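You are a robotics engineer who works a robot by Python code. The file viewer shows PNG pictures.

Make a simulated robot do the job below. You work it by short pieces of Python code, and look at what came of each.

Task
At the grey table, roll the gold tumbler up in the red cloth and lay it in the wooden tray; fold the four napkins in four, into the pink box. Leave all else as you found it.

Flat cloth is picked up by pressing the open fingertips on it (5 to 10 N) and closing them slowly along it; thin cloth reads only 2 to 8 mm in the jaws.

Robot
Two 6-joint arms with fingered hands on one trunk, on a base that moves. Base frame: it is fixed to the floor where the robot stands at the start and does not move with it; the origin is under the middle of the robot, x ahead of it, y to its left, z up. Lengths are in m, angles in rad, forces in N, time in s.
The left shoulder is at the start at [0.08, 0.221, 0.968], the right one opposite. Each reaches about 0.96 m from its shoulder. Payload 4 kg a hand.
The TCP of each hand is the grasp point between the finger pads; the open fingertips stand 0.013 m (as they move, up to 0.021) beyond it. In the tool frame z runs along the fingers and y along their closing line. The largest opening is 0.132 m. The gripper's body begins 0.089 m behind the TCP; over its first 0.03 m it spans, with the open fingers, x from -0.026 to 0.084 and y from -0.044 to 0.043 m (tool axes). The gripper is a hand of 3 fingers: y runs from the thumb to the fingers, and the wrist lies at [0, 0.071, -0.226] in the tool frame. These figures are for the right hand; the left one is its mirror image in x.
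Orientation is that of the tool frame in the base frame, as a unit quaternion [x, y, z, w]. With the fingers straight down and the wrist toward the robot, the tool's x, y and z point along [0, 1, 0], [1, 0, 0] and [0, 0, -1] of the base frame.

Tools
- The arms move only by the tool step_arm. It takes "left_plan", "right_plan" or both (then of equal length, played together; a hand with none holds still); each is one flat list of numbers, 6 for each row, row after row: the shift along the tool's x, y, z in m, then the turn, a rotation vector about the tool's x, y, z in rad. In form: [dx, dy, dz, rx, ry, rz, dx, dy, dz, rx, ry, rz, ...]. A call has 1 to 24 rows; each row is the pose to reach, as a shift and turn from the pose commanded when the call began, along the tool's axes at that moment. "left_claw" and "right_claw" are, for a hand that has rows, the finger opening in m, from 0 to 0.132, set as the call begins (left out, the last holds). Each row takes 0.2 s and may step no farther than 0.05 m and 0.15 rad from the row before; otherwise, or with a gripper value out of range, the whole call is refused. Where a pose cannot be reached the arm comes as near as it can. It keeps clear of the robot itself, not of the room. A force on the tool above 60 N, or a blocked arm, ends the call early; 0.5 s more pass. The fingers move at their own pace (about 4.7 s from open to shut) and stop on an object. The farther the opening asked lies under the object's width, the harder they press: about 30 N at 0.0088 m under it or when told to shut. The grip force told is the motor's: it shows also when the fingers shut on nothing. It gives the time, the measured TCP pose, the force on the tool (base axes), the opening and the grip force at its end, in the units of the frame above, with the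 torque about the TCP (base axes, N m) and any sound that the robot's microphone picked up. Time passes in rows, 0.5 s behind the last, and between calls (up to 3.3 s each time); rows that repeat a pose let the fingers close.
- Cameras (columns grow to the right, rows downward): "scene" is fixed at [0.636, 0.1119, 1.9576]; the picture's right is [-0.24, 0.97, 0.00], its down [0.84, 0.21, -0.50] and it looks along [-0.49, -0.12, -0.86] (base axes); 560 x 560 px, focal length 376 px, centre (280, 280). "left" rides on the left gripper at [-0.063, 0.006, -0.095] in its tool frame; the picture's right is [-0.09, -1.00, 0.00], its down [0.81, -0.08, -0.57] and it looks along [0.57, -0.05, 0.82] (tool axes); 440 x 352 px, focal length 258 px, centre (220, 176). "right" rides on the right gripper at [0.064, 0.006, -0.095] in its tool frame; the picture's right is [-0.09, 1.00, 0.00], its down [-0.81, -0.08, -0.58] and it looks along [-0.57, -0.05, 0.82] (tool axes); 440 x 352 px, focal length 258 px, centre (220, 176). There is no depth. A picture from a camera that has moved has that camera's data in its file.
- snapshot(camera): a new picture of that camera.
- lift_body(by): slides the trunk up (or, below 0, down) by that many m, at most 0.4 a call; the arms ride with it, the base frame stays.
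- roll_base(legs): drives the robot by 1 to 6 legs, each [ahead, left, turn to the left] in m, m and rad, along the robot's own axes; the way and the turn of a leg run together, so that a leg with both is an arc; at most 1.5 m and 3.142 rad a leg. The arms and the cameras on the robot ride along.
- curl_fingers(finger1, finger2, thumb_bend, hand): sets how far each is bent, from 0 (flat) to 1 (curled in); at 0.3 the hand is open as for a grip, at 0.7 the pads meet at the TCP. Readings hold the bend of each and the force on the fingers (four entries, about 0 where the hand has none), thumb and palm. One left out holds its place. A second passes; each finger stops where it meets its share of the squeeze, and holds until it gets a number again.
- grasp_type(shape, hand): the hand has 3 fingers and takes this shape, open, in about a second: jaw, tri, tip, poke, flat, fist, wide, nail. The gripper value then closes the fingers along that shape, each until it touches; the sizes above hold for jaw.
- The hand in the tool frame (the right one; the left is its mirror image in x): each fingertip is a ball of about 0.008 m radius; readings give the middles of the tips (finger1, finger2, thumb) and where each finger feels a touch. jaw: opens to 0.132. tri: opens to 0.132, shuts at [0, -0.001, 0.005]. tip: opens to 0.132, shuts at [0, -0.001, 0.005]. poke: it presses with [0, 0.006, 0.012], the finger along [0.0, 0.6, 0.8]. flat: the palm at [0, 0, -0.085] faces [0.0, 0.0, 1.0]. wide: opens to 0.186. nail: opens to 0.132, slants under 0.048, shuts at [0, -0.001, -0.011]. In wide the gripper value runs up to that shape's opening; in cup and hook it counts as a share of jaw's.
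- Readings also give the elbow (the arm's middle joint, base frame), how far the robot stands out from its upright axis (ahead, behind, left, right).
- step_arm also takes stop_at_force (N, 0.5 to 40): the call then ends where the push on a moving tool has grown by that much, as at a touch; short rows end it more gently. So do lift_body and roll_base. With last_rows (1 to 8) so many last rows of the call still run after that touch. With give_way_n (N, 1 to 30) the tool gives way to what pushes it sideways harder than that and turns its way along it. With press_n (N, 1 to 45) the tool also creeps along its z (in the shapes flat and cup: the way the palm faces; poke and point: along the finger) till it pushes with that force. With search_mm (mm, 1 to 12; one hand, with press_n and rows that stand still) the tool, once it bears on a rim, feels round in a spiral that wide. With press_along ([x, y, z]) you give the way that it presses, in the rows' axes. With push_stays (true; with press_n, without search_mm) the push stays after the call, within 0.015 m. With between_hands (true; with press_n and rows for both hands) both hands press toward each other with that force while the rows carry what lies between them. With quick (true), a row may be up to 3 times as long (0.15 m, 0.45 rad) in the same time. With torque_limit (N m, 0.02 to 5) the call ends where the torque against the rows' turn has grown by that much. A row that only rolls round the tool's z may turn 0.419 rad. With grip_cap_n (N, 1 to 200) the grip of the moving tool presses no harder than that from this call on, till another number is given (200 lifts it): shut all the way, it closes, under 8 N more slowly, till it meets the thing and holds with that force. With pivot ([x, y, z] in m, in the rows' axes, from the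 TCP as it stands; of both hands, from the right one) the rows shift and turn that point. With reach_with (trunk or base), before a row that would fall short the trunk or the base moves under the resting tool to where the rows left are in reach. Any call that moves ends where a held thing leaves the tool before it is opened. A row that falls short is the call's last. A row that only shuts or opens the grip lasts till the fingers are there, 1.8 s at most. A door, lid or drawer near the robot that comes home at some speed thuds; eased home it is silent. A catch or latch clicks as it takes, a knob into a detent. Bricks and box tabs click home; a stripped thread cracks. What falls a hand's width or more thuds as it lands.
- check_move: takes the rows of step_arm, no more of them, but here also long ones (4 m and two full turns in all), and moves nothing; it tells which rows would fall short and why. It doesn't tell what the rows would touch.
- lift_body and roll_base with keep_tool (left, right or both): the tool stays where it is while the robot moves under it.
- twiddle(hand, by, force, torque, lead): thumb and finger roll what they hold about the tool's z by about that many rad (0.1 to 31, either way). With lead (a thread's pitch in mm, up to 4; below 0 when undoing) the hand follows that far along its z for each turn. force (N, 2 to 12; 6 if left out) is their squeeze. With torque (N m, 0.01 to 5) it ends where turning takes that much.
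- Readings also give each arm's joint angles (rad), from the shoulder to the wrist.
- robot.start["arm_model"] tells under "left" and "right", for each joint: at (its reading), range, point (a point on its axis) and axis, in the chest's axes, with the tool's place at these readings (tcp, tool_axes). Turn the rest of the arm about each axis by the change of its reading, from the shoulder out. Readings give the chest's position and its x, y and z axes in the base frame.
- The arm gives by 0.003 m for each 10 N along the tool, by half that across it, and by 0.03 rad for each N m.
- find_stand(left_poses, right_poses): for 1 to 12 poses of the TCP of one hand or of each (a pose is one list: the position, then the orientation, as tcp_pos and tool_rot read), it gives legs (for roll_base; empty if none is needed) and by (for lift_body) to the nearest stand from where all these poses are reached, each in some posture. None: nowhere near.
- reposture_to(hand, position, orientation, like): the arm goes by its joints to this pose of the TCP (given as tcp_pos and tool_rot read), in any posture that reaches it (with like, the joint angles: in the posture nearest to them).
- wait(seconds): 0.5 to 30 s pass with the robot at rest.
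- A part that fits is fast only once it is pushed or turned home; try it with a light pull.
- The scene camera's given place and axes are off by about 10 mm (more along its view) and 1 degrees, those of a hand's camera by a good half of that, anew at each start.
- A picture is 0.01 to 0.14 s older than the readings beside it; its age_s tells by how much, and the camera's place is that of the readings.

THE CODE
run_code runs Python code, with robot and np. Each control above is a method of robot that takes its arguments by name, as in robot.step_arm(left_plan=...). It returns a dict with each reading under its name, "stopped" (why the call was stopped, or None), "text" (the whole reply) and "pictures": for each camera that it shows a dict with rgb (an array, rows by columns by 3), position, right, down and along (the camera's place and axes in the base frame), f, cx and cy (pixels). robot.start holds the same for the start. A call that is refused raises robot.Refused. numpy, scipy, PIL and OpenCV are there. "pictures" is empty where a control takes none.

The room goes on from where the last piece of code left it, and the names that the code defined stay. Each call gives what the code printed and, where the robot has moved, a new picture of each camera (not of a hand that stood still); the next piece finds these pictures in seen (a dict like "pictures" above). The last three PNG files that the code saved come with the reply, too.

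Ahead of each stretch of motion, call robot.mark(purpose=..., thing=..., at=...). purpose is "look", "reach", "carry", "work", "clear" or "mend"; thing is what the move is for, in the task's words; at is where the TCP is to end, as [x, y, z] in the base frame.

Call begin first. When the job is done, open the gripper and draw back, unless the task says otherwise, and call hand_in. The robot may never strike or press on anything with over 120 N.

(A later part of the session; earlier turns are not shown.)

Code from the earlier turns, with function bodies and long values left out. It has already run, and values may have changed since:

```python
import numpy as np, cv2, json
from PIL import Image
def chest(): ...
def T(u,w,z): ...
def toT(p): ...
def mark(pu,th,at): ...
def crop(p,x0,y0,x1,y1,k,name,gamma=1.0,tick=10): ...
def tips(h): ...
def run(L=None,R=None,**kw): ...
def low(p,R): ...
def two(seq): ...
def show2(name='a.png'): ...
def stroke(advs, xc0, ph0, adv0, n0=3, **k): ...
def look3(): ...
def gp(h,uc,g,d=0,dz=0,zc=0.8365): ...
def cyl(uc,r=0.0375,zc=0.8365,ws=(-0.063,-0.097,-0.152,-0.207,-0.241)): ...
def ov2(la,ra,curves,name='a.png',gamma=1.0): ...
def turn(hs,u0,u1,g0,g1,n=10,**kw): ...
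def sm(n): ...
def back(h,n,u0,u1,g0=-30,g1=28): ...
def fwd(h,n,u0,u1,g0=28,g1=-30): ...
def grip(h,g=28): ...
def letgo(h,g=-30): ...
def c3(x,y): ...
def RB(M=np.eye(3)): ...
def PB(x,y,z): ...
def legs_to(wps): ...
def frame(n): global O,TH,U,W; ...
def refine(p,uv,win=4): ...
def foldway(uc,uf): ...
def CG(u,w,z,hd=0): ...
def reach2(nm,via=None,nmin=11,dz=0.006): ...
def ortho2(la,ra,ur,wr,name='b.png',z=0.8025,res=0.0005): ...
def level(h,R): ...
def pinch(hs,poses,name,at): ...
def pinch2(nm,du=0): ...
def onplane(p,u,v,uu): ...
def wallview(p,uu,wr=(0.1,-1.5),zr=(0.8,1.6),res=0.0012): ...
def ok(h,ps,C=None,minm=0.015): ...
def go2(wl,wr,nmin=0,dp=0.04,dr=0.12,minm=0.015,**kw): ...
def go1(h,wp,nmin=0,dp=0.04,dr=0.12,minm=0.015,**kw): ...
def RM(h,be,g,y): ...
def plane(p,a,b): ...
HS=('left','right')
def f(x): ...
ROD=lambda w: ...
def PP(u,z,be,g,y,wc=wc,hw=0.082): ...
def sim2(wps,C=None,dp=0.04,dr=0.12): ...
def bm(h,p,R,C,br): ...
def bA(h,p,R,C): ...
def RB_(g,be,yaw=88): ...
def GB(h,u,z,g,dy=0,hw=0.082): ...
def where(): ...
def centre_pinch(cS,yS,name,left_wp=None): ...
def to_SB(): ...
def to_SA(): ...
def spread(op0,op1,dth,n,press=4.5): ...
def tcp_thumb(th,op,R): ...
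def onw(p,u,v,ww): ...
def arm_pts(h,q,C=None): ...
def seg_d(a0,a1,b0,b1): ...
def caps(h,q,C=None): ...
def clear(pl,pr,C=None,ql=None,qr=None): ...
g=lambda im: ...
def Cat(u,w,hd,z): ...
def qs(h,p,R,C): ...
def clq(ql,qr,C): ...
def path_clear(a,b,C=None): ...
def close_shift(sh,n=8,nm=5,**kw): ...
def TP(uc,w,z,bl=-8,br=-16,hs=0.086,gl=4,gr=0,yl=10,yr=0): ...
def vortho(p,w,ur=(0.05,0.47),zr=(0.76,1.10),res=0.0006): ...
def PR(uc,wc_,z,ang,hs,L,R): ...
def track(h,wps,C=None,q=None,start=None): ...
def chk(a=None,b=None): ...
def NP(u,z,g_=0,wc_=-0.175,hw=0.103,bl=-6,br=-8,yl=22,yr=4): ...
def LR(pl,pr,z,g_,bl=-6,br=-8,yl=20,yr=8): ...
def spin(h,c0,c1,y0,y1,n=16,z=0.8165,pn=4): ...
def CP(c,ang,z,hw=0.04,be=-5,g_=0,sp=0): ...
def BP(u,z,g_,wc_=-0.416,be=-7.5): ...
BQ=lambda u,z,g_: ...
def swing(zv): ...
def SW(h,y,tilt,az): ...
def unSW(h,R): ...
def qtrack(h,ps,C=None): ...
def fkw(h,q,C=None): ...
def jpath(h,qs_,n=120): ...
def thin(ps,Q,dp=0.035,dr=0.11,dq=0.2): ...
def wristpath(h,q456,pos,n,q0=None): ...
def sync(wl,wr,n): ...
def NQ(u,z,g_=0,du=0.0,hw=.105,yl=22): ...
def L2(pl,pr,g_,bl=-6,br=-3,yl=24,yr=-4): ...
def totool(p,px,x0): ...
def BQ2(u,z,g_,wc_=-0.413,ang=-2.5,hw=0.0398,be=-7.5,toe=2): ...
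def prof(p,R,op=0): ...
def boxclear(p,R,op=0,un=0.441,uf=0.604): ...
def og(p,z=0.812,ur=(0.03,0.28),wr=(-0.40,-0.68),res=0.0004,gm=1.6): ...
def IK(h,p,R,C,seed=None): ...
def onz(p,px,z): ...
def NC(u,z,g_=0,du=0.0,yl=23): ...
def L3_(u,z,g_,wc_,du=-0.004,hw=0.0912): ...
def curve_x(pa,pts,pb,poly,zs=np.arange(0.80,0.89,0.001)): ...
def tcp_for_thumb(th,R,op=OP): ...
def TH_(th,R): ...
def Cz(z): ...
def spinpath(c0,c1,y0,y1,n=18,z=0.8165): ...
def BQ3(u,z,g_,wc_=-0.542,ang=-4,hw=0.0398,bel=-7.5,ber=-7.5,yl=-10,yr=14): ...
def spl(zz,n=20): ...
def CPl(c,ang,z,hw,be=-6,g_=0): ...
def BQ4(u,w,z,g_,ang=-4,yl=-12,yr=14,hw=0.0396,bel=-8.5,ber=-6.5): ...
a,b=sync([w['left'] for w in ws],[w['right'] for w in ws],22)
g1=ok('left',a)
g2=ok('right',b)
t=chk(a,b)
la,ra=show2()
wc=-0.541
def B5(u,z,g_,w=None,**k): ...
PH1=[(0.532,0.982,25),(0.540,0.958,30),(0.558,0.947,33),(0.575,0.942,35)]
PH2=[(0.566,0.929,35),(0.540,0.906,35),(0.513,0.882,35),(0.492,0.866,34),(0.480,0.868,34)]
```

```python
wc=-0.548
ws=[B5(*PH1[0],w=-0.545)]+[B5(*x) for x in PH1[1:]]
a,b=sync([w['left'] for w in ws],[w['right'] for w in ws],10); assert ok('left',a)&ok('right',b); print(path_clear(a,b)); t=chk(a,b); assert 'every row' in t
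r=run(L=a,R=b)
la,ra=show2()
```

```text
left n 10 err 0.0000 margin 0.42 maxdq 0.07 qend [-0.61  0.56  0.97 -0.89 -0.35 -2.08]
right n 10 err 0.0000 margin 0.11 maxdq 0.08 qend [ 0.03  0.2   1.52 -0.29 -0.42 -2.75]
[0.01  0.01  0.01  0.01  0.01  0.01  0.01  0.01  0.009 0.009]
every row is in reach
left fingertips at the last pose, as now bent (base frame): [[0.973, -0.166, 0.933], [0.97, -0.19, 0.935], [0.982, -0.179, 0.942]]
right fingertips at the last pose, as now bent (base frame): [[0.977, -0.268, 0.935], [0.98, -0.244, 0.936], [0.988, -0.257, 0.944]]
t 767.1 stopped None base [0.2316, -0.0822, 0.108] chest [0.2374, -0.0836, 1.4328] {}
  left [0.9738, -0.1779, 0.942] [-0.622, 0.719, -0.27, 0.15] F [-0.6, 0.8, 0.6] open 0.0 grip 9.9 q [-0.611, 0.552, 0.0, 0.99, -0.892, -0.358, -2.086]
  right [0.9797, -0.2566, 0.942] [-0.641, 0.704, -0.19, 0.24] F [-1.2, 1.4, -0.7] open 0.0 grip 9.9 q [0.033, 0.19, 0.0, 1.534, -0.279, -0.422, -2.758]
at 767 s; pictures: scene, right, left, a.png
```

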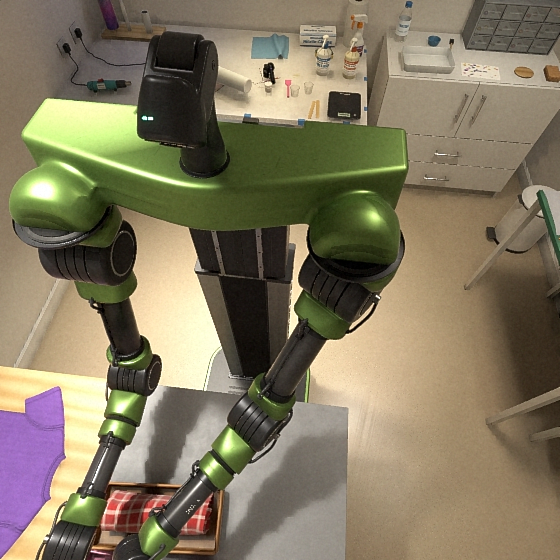

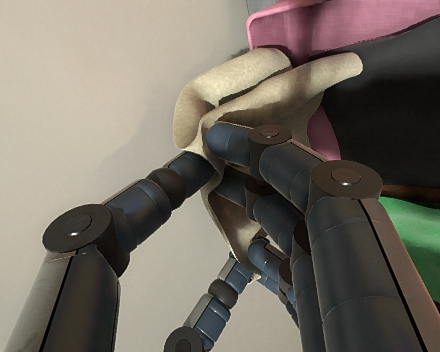

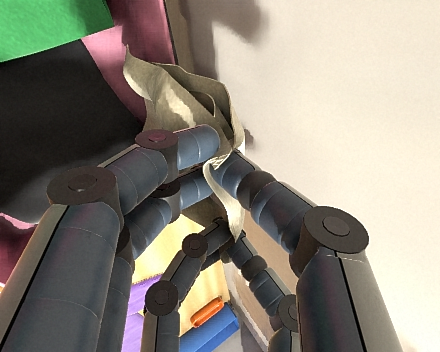

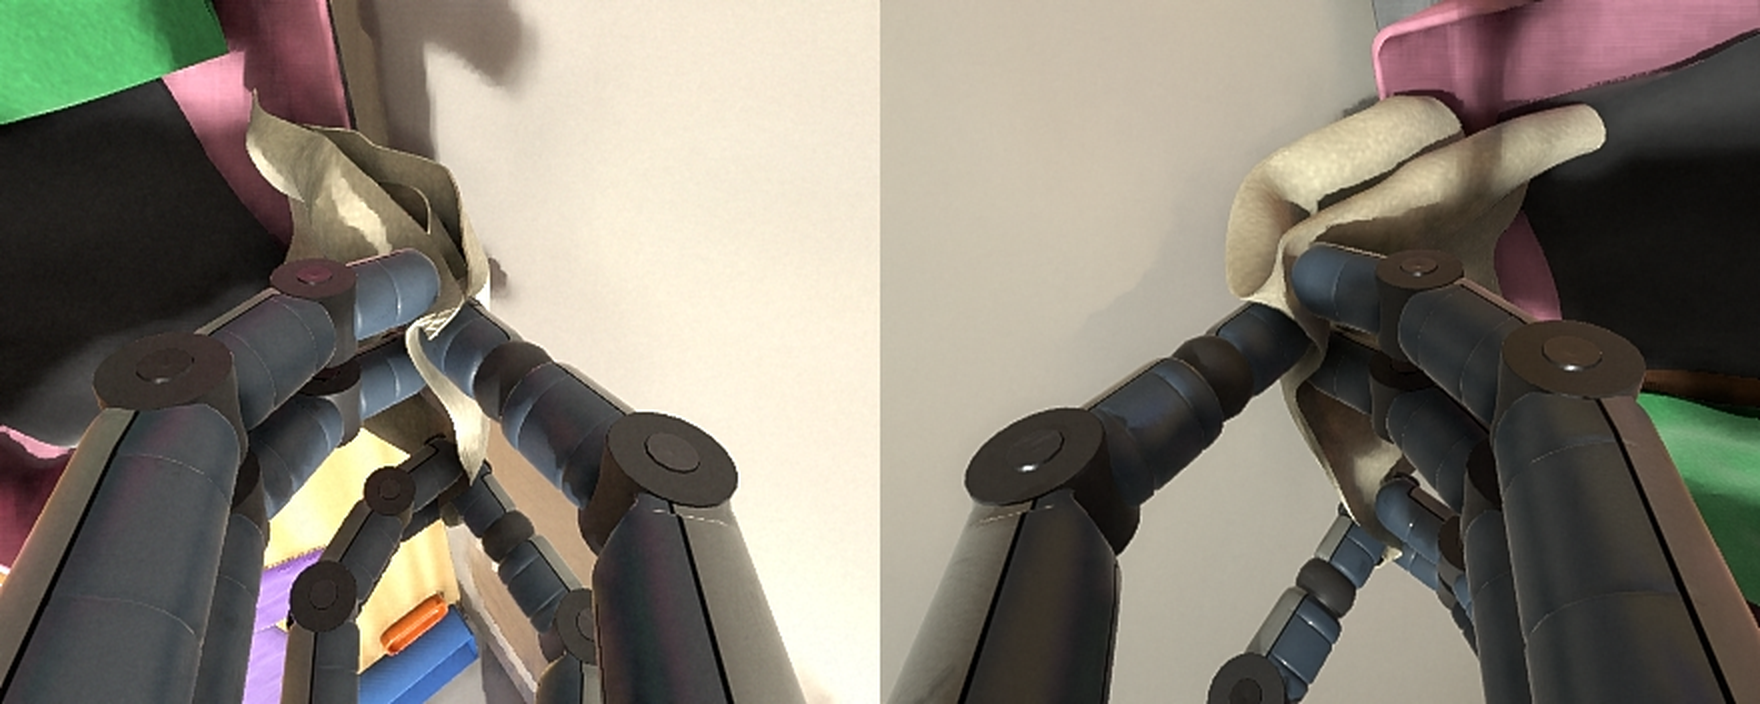

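```python
for z in(0.82,0.83,0.84):
    print(z,'nearL',onz(la,(127,45),z).round(3),'nearR',onz(ra,(360,65),z).round(3),'farR',onz(ra,(290,62),z).round(3))
print([toT(tips(h)).mean(0).round(3) for h in HS])
crop(ra,160,0,440,200,4,'a.png',gamma=0.6)
crop(la,60,0,270,170,5,'c.png',gamma=0.7)
```

```text
0.82 nearL [ 0.587 -0.495  0.82 ] nearR [ 0.544 -0.589  0.82 ] farR [ 0.591 -0.597  0.82 ]
0.83 nearL [ 0.585 -0.491  0.83 ] nearR [ 0.542 -0.592  0.83 ] farR [ 0.586 -0.6    0.83 ]
0.84 nearL [ 0.583 -0.487  0.84 ] nearR [ 0.539 -0.595  0.84 ] farR [ 0.581 -0.602  0.84 ]
[array([ 0.577, -0.512,  0.936]), array([ 0.576, -0.59 ,  0.937])]
at 767 s; pictures: a.png, c.png
```

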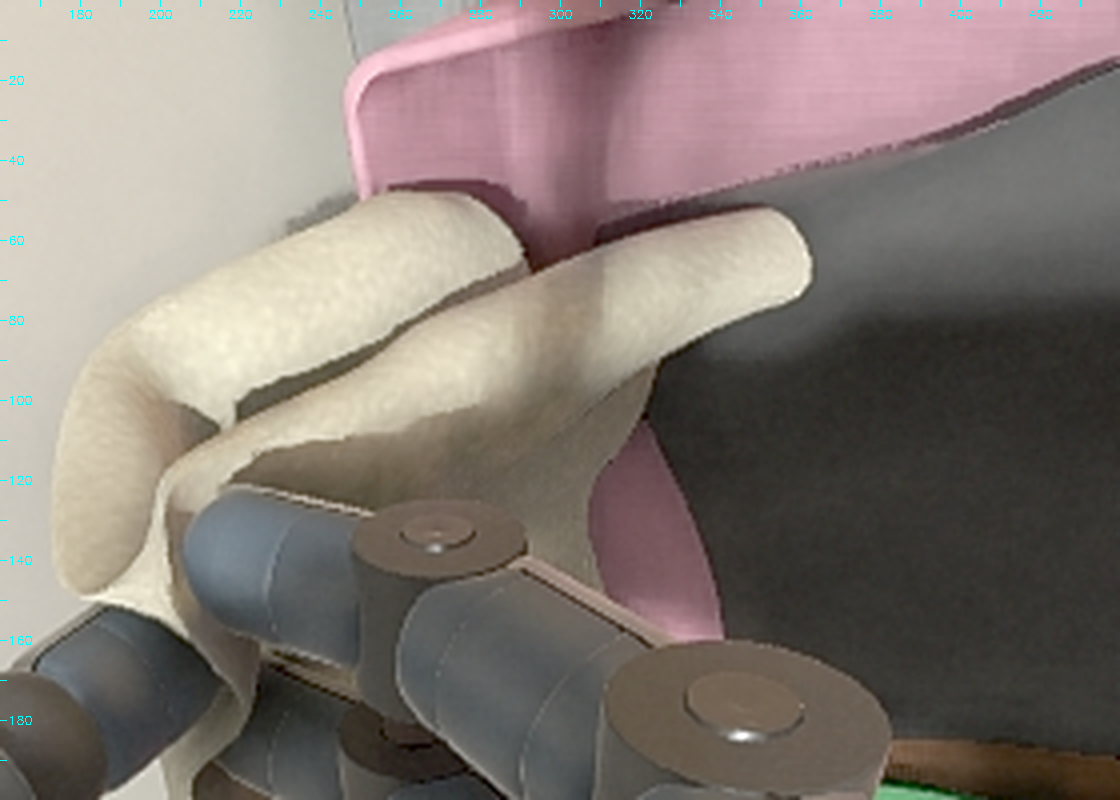

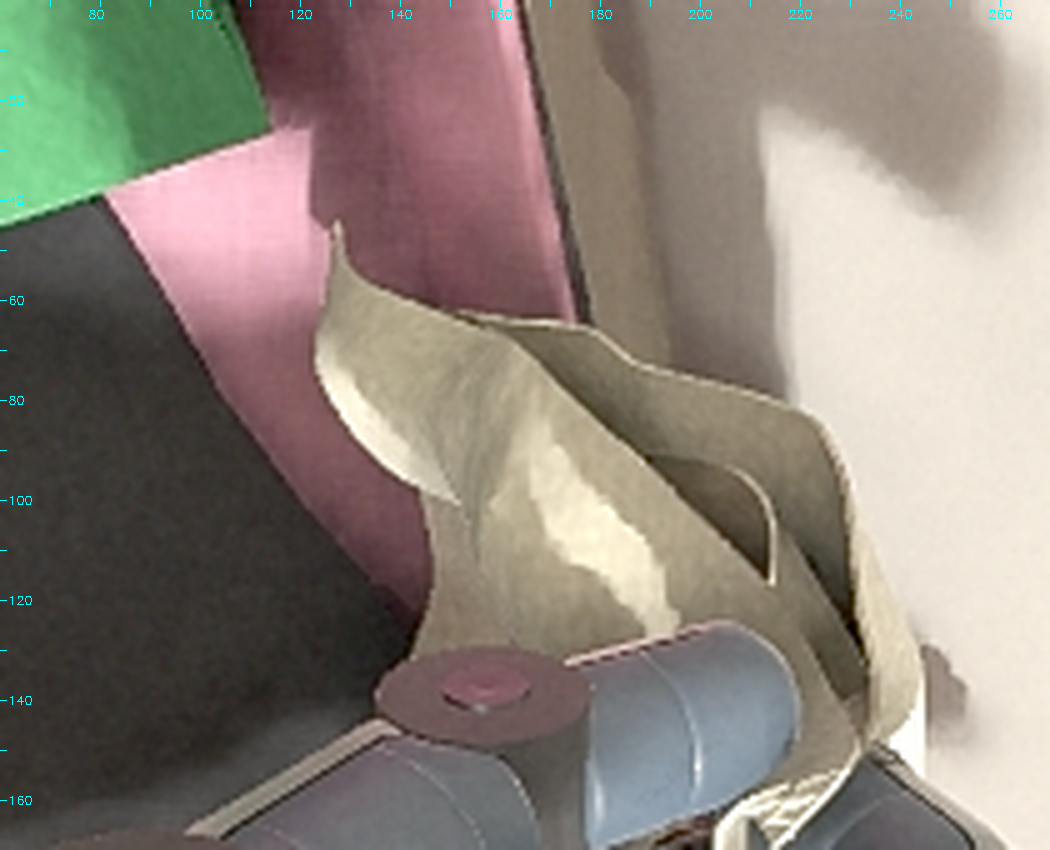

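```python
def B6(u,z,g_,ang=-3,**k): return BQ4(u,wc-0.03*(u-0.5),z,g_,ang=ang,**k)
ws=[B6(0.586,0.941,37,2),B6(0.585,0.930,37,2),B6(0.568,0.924,36,0),B6(0.548,0.922,35,-2),B6(0.526,0.917,35,-3)]
for P in ws: print([boxclear(*P[h],0,un=0.428,uf=0.6).tolist() for h in HS])
a,b=sync([w['left'] for w in ws],[w['right'] for w in ws],11); assert ok('left',a)&ok('right',b); print(path_clear(a,b)); t=chk(a,b); assert 'every row' in t
r=run(L=a,R=b)
la,ra=show2()
```

```text
[[0.134, 0.069, 0.016], [0.134, 0.069, 0.016]]
[[0.126, 0.059, 0.017], [0.127, 0.058, 0.017]]
[[0.111, 0.06, 0.032], [0.109, 0.06, 0.034]]
[[0.096, 0.07, 0.05], [0.093, 0.071, 0.055]]
[[0.079, 0.079, 0.071], [0.076, 0.082, 0.077]]
left n 11 err 0.0000 margin 0.86 maxdq 0.08 qend [-0.66  0.43  1.11 -0.95 -0.4  -2.01]
right n 11 err 0.0000 margin 0.28 maxdq 0.05 qend [ 0.03  0.06  1.62 -0.31 -0.39 -2.72]
[0.009 0.008 0.008 0.008 0.008 0.009 0.009 0.009 0.009 0.009 0.009]
every row is in reach
left fingertips at the last pose, as now bent (base frame): [[0.925, -0.17, 0.908], [0.921, -0.194, 0.91], [0.933, -0.183, 0.917]]
right fingertips at the last pose, as now bent (base frame): [[0.927, -0.272, 0.91], [0.931, -0.248, 0.911], [0.939, -0.261, 0.919]]
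t 770.0 stopped None base [0.2316, -0.0822, 0.108] chest [0.2369, -0.0835, 1.4328] {}
  left [0.9256, -0.1811, 0.9176] [-0.623, 0.719, -0.27, 0.151] F [0.3, 1.2, 0.7] open 0.0 grip 10.7 q [-0.66, 0.424, 0.0, 1.124, -0.956, -0.401, -2.014]
  right [0.9302, -0.2606, 0.9172] [-0.641, 0.704, -0.189, 0.24] F [-1.2, 1.5, -0.7] open 0.0 grip 9.8 q [0.035, 0.056, 0.0, 1.628, -0.302, -0.384, -2.733]
at 770 s; pictures: scene, right, left, a.png
```

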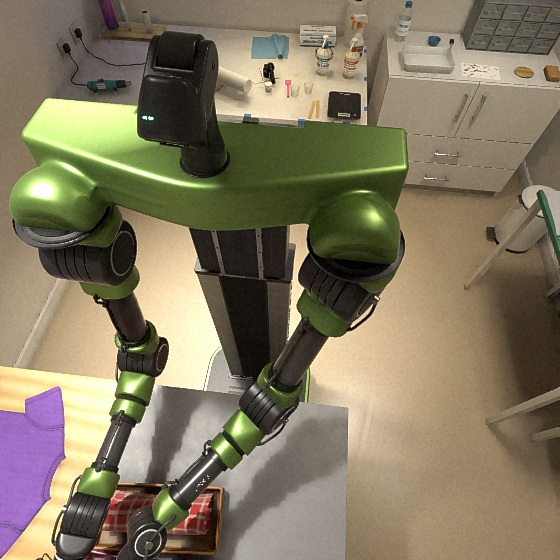

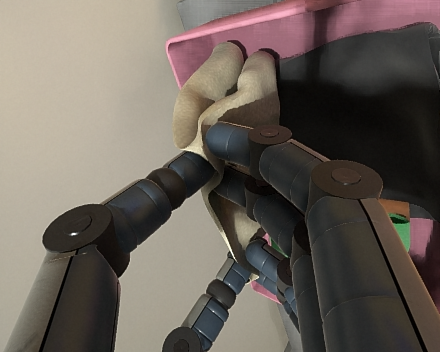

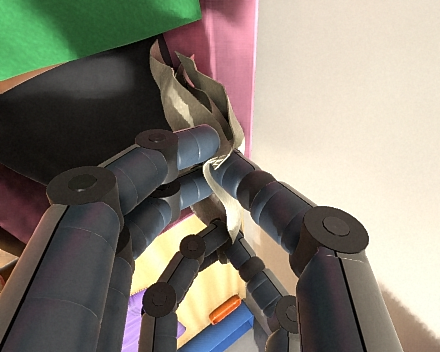

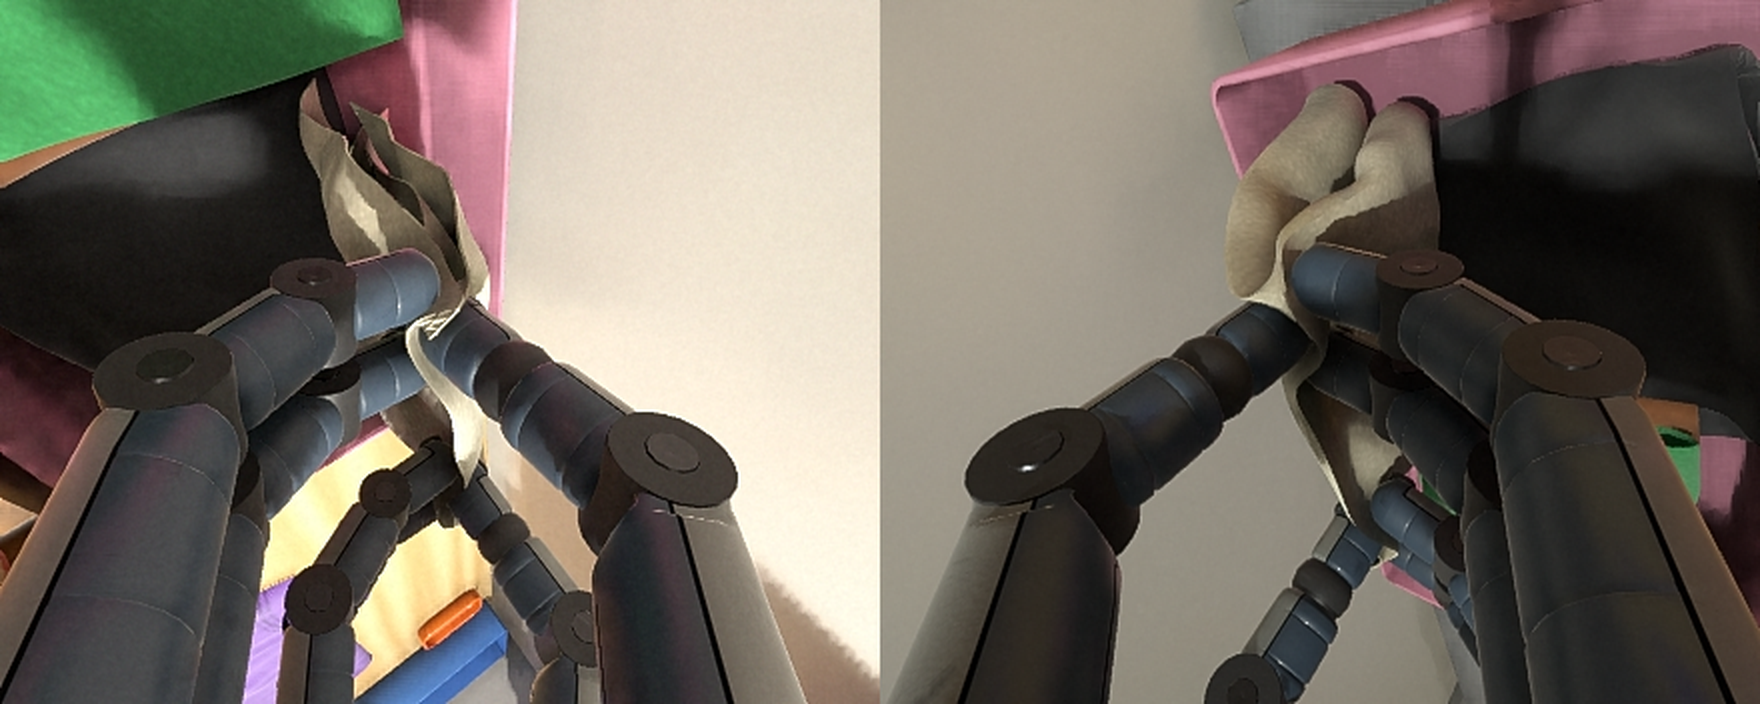

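```python
for z in(0.812,0.82,0.83):
    print(z,'nearL',onz(la,(157,40),z).round(3),'farL',onz(la,(176,52),z).round(3),'nearR',onz(ra,(268,54),z).round(3),'farR',onz(ra,(234,44),z).round(3))
print([toT(tips(h)).mean(0).round(3) for h in HS])
crop(ra,160,0,340,170,6,'a.png',gamma=0.6)
crop(la,110,0,270,170,6,'c.png',gamma=0.7)
```

```text
0.812 nearL [ 0.555 -0.49   0.812] farL [ 0.566 -0.501  0.812] nearR [ 0.548 -0.607  0.812] farR [ 0.574 -0.618  0.812]
0.82 nearL [ 0.552 -0.486  0.82 ] farL [ 0.563 -0.497  0.82 ] nearR [ 0.543 -0.609  0.82 ] farR [ 0.568 -0.619  0.82 ]
0.83 nearL [ 0.549 -0.482  0.83 ] farL [ 0.559 -0.493  0.83 ] nearR [ 0.538 -0.611  0.83 ] farR [ 0.561 -0.621  0.83 ]
[array([ 0.529, -0.509,  0.911]), array([ 0.526, -0.588,  0.913])]
at 770 s; pictures: a.png, c.png
```

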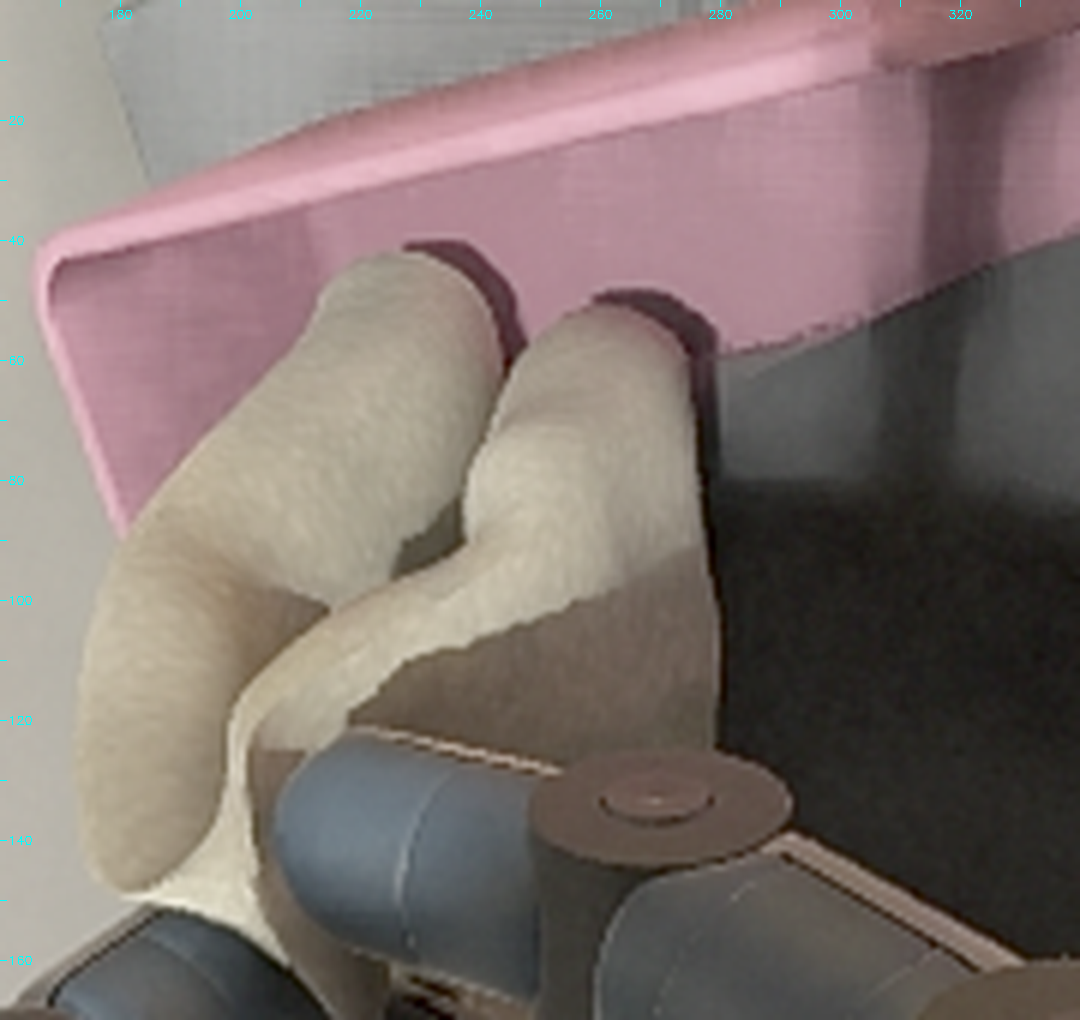

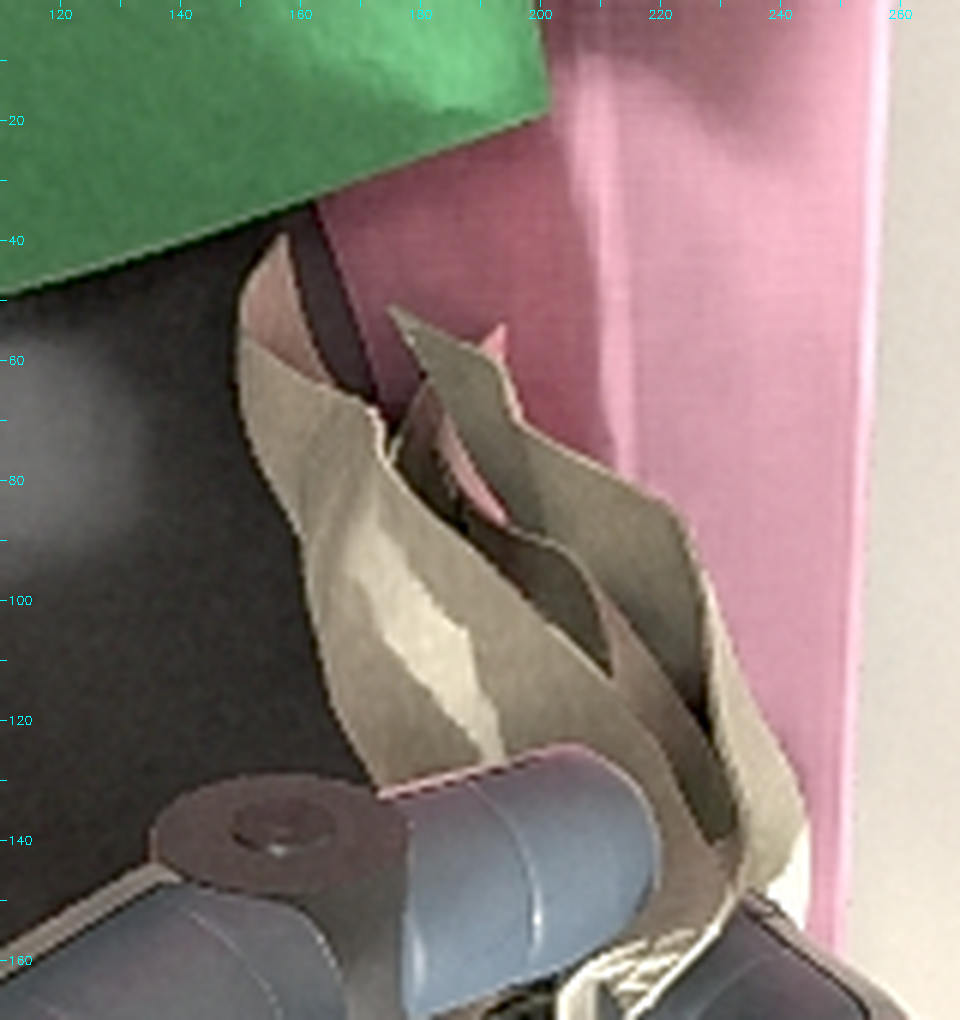

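```python
ws=[B6(0.508,0.899,35),B6(0.492,0.879,35),B6(0.483,0.864,35)]
for P in ws: print([boxclear(*P[h],0,un=0.427,uf=0.6).tolist() for h in HS],[boxclear(*P[h],0.028,un=0.427,uf=0.6).tolist() for h in HS])
a,b=sync([w['left'] for w in ws],[w['right'] for w in ws],7); assert ok('left',a)&ok('right',b); print(path_clear(a,b)); t=chk(a,b); assert 'every row' in t
r=run(L=a,R=b)
la,ra=show2()
print([toT(tips(h)).mean(0).round(3) for h in HS])
```

```text
[[0.054, 0.082, 0.089], [0.052, 0.086, 0.095]] [[0.046, 0.078, 0.082], [0.043, 0.081, 0.086]]
[[0.029, 0.089, 0.105], [0.026, 0.093, 0.111]] [[0.021, 0.081, 0.098], [0.017, 0.085, 0.102]]
[[0.012, 0.095, 0.114], [0.009, 0.099, 0.12]] [[0.003, 0.085, 0.107], [-0.0, 0.089, 0.111]]
left n 7 err 0.0000 margin 1.03 maxdq 0.06 qend [-0.71  0.35  1.07 -1.26 -0.39 -1.68]
right n 7 err 0.0000 margin 0.29 maxdq 0.03 qend [ 0.03 -0.04  1.58 -0.48 -0.25 -2.55]
[0.01  0.009 0.009 0.009 0.009 0.009 0.009]
every row is in reach
left fingertips at the last pose, as now bent (base frame): [[0.882, -0.174, 0.854], [0.878, -0.198, 0.857], [0.89, -0.187, 0.863]]
right fingertips at the last pose, as now bent (base frame): [[0.885, -0.276, 0.857], [0.888, -0.252, 0.858], [0.896, -0.265, 0.865]]
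t 771.9 stopped None base [0.2316, -0.0822, 0.108] chest [0.2364, -0.0835, 1.4328] {}
  left [0.8825, -0.185, 0.8644] [-0.624, 0.719, -0.268, 0.148] F [0.5, 1.2, 1.0] open 0.0 grip 10.2 q [-0.709, 0.347, 0.0, 1.086, -1.229, -0.396, -1.71]
  right [0.8868, -0.2642, 0.8641] [-0.641, 0.704, -0.19, 0.24] F [-0.8, 1.3, -0.3] open 0.0 grip 9.9 q [0.035, -0.051, 0.0, 1.59, -0.466, -0.251, -2.56]
[array([ 0.486, -0.508,  0.858]), array([ 0.483, -0.587,  0.859])]
at 772 s; pictures: scene, right, left, a.png
```

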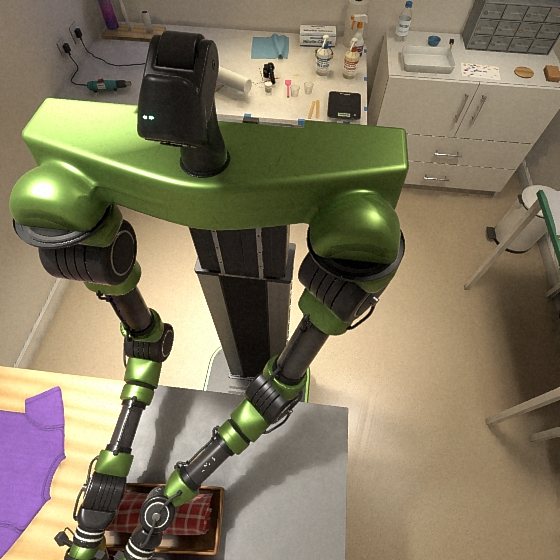

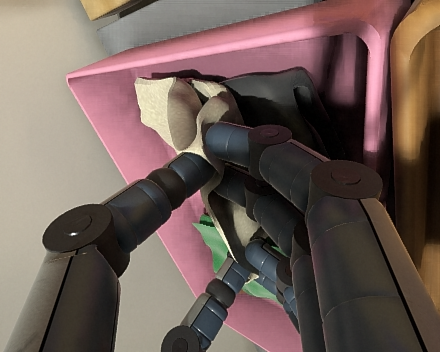

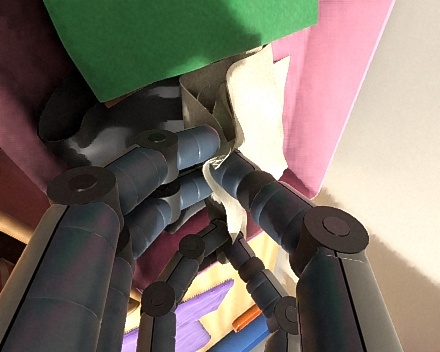

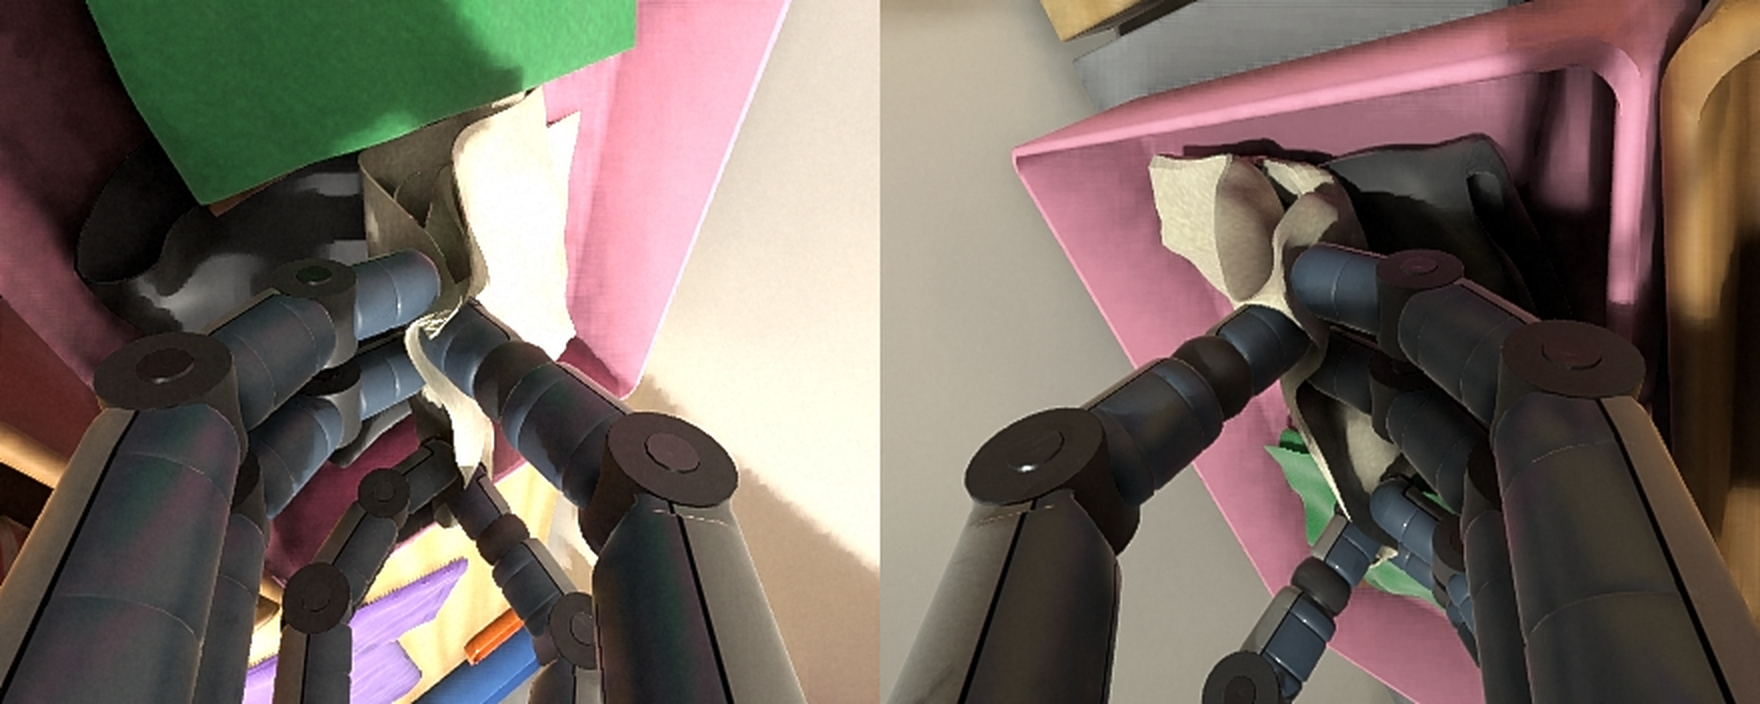

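```python
crop(la,150,20,310,200,6,'a.png',gamma=1.2)
crop(ra,120,55,270,170,7,'b.png',gamma=0.7)
for z in(0.815,0.825):
    print(z,'L',[onz(la,px,z).round(3)[:2].tolist() for px in[(289,56),(271,44),(262,46),(182,76),(288,168)]],'R',[onz(ra,px,z).round(3)[:2].tolist() for px in[(135,78),(175,77),(193,80),(228,87),(240,110)]])
```

```text
0.815 L [[0.575, -0.5], [0.559, -0.488], [0.552, -0.487], [0.5, -0.485], [0.594, -0.624]] R [[0.583, -0.618], [0.541, -0.614], [0.526, -0.611], [0.501, -0.604], [0.497, -0.59]]
0.825 L [[0.564, -0.493], [0.55, -0.482], [0.544, -0.481], [0.496, -0.479], [0.582, -0.606]] R [[0.568, -0.62], [0.529, -0.617], [0.516, -0.614], [0.493, -0.608], [0.49, -0.595]]
at 772 s; pictures: a.png, b.png
```

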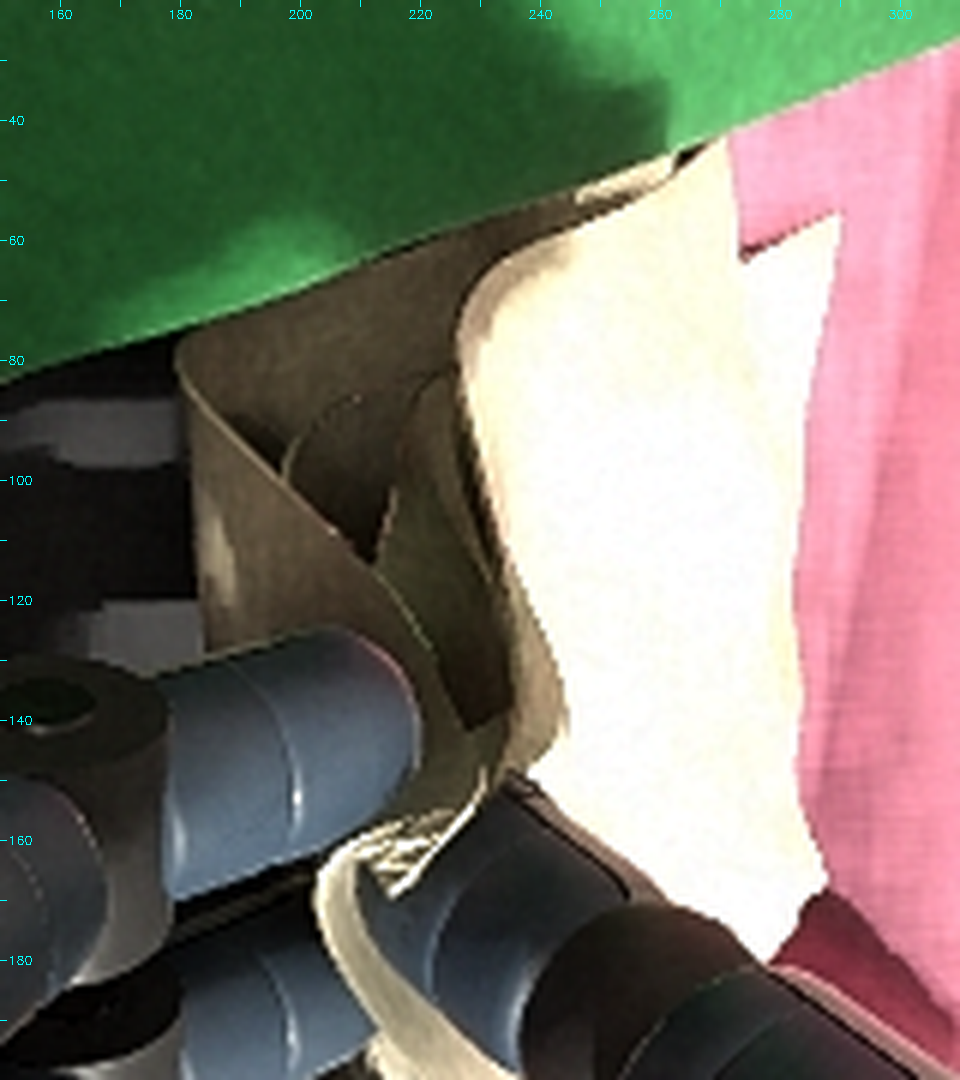

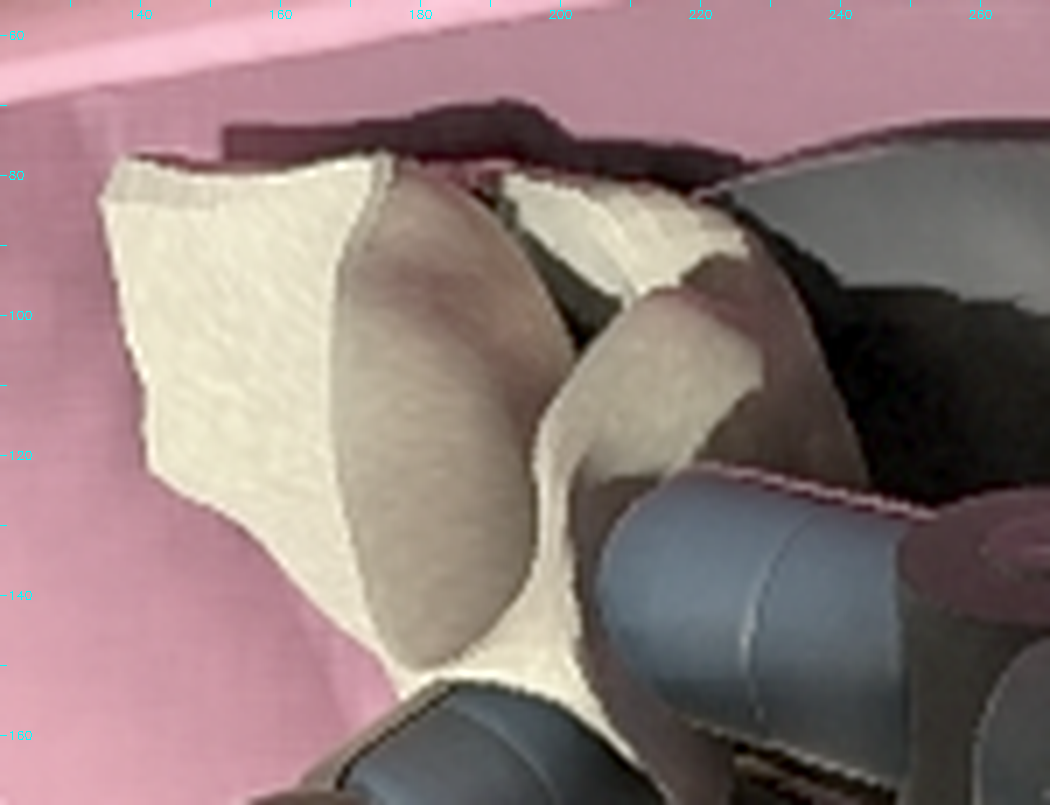

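```python
REL=[(0.481,0.868),(0.479,0.871),(0.474,0.875),(0.466,0.881),(0.457,0.891),(0.450,0.906),(0.447,0.922),(0.447,0.930)]
ws=[B6(u,z,35 if z<0.9 else 35-(z-0.9)*100) for u,z in REL]
for P in ws: print([boxclear(*P[h],0.028,un=0.427,uf=0.6)[0].tolist() for h in HS],end=' ')
a=[w['left'] for w in ws]; b=[w['right'] for w in ws]
assert ok('left',a)&ok('right',b); print(path_clear(a,b)); t=chk(a,b); assert 'every row' in t
# gripper body against the red roll (top 0.885 at u 0.29..0.38)
for P in ws[::3]:
    p,R=P['right']; print(toT(p+np.array([[0,0.043,-0.089],[0.084,0.043,-0.089],[0,0.071+0.045,-0.226]])@R.T).round(3).tolist())
mark('clear','cream napkin',a[-1][0])
r=run(L=a,R=b,left_claw=0.028,right_claw=0.028)
la,ra=show2()
```

```text
[0.005, 0.002] [0.006, 0.003] [0.006, 0.003] [0.006, 0.003] [0.012, 0.011] [0.026, 0.025] [0.041, 0.041] [0.049, 0.049] left n 8 err 0.0000 margin 0.81 maxdq 0.13 qend [-0.75  0.26  1.43 -0.77 -0.59 -2.19]
right n 8 err 0.0000 margin 0.19 maxdq 0.08 qend [ 0.04 -0.13  1.88 -0.22 -0.51 -2.81]
[0.009 0.009 0.009 0.009 0.009 0.009 0.01  0.01 ]
every row is in reach
left fingertips at the last pose, as now bent (base frame): [[0.845, -0.178, 0.92], [0.842, -0.201, 0.922], [0.854, -0.19, 0.928]]
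right fingertips at the last pose, as now bent (base frame): [[0.849, -0.278, 0.923], [0.853, -0.255, 0.924], [0.861, -0.268, 0.931]]
[[0.393, -0.576, 0.916], [0.378, -0.658, 0.908], [0.256, -0.558, 0.985]]
[[0.378, -0.576, 0.929], [0.363, -0.658, 0.921], [0.241, -0.557, 0.998]]
[[0.361, -0.575, 0.973], [0.346, -0.658, 0.965], [0.226, -0.558, 1.048]]
t 773.9 stopped None base [0.2316, -0.0822, 0.108] chest [0.2361, -0.0835, 1.4328] {}
  left [0.8465, -0.1888, 0.9292] [-0.63, 0.722, -0.253, 0.133] F [-0.1, 1.3, -0.1] open 0.0277 grip 0.1 q [-0.752, 0.255, 0.0, 1.431, -0.789, -0.593, -2.18]
  right [0.8517, -0.2672, 0.9296] [-0.646, 0.71, -0.171, 0.22] F [-0.7, 0.5, -0.7] open 0.0277 grip 0.0 q [0.037, -0.127, 0.0, 1.89, -0.223, -0.513, -2.815]
at 774 s; pictures: scene, right, left, a.png
```

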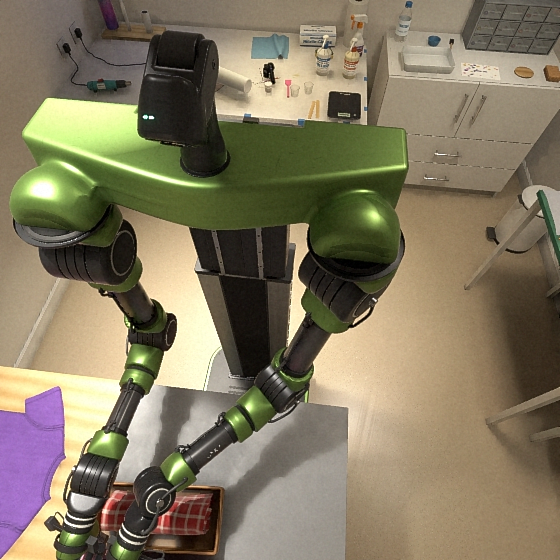

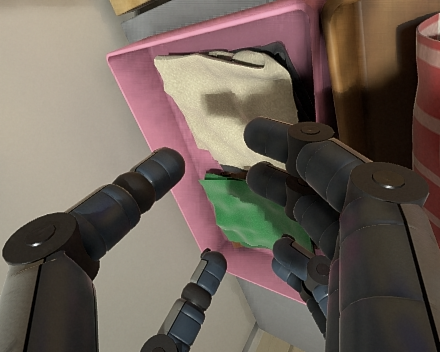

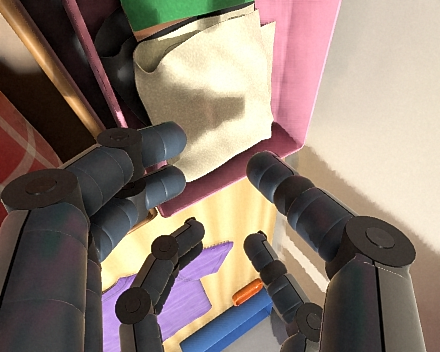

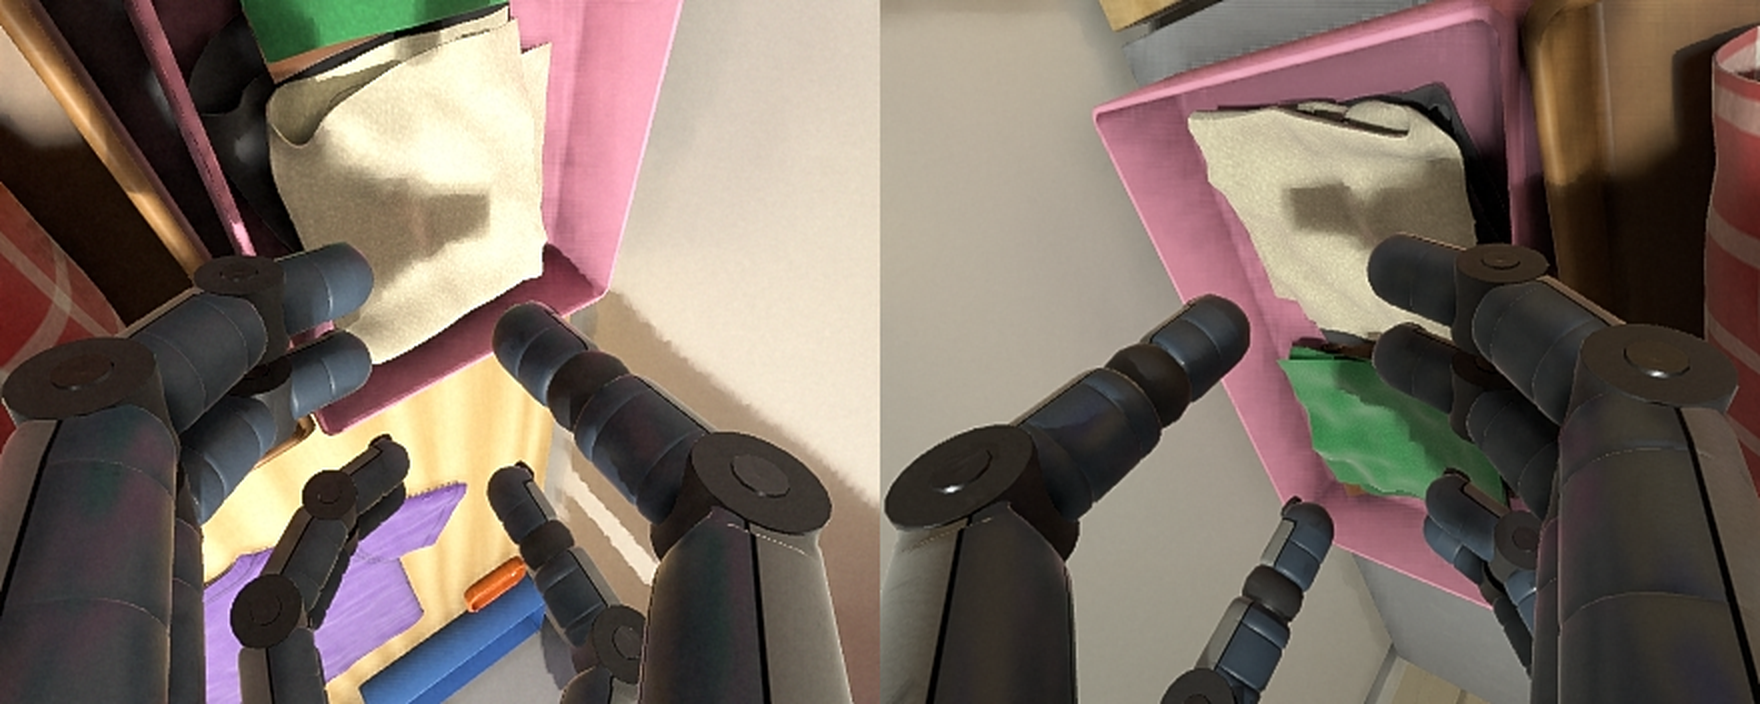

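```python
wl=[(T(0.435,-0.495,0.975),RM('left',-8,28,-11)),(T(0.39,-0.42,1.04),RM('left',-8,20,-4)),(T(0.34,-0.33,1.07),RM('left',-8,14,4))]
wr=[(T(0.432,-0.59,0.975),RM('right',-6,28,14)),(T(0.39,-0.595,1.04),RM('right',-7,20,17)),(T(0.34,-0.595,1.07),RM('right',-8,14,19))]
a,b=sync(wl,wr,11); g1=ok('left',a); g2=ok('right',b); print(path_clear(a,b)); t=chk(a,b)
assert g1 and g2 and 'every row' in t
mark('clear','cream napkin',a[-1][0])
r=run(L=a,R=b,left_claw=0.132,right_claw=0.132)
la,ra=show2()
Image.fromarray(np.hstack([og(la,0.825,ur=(0.22,0.64),wr=(-0.28,-0.68),res=0.0005,gm=1.0),og(ra,0.825,ur=(0.22,0.64),wr=(-0.28,-0.68),res=0.0005,gm=0.8)])).save('b.png')
```

```text
left n 11 err 0.0000 margin 0.32 maxdq 0.12 qend [-0.6   0.08  2.25 -0.43 -1.46 -2.59]
right n 11 err 0.0000 margin 0.09 maxdq 0.12 qend [ 0.11 -0.06  2.41 -0.08 -1.4  -2.91]
[0.01  0.013 0.018 0.025 0.042 0.065 0.089 0.11  0.132 0.155 0.167]
every row is in reach
left fingertips at the last pose, as now bent (base frame): [[0.696, -0.018, 1.059], [0.7, -0.042, 1.062], [0.741, -0.022, 1.072]]
right fingertips at the last pose, as now bent (base frame): [[0.727, -0.295, 1.058], [0.731, -0.271, 1.062], [0.771, -0.293, 1.072]]
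t 776.7 stopped None base [0.2316, -0.0822, 0.108] chest [0.2357, -0.0831, 1.4328] {}
  left [0.7175, -0.0251, 1.0707] [0.756, -0.64, 0.131, -0.048] F [-0.3, 0.1, 0.7] open 0.1316 grip 0.0 q [-0.604, 0.082, 0.0, 2.251, -0.436, -1.468, -2.588]
  right [0.7484, -0.2876, 1.0707] [-0.624, 0.768, -0.052, 0.131] F [0.1, 0.1, -0.4] open 0.1319 grip 0.0 q [0.105, -0.066, 0.0, 2.421, -0.08, -1.403, -2.902]
at 777 s; pictures: scene, right, left, a.png, b.png
```

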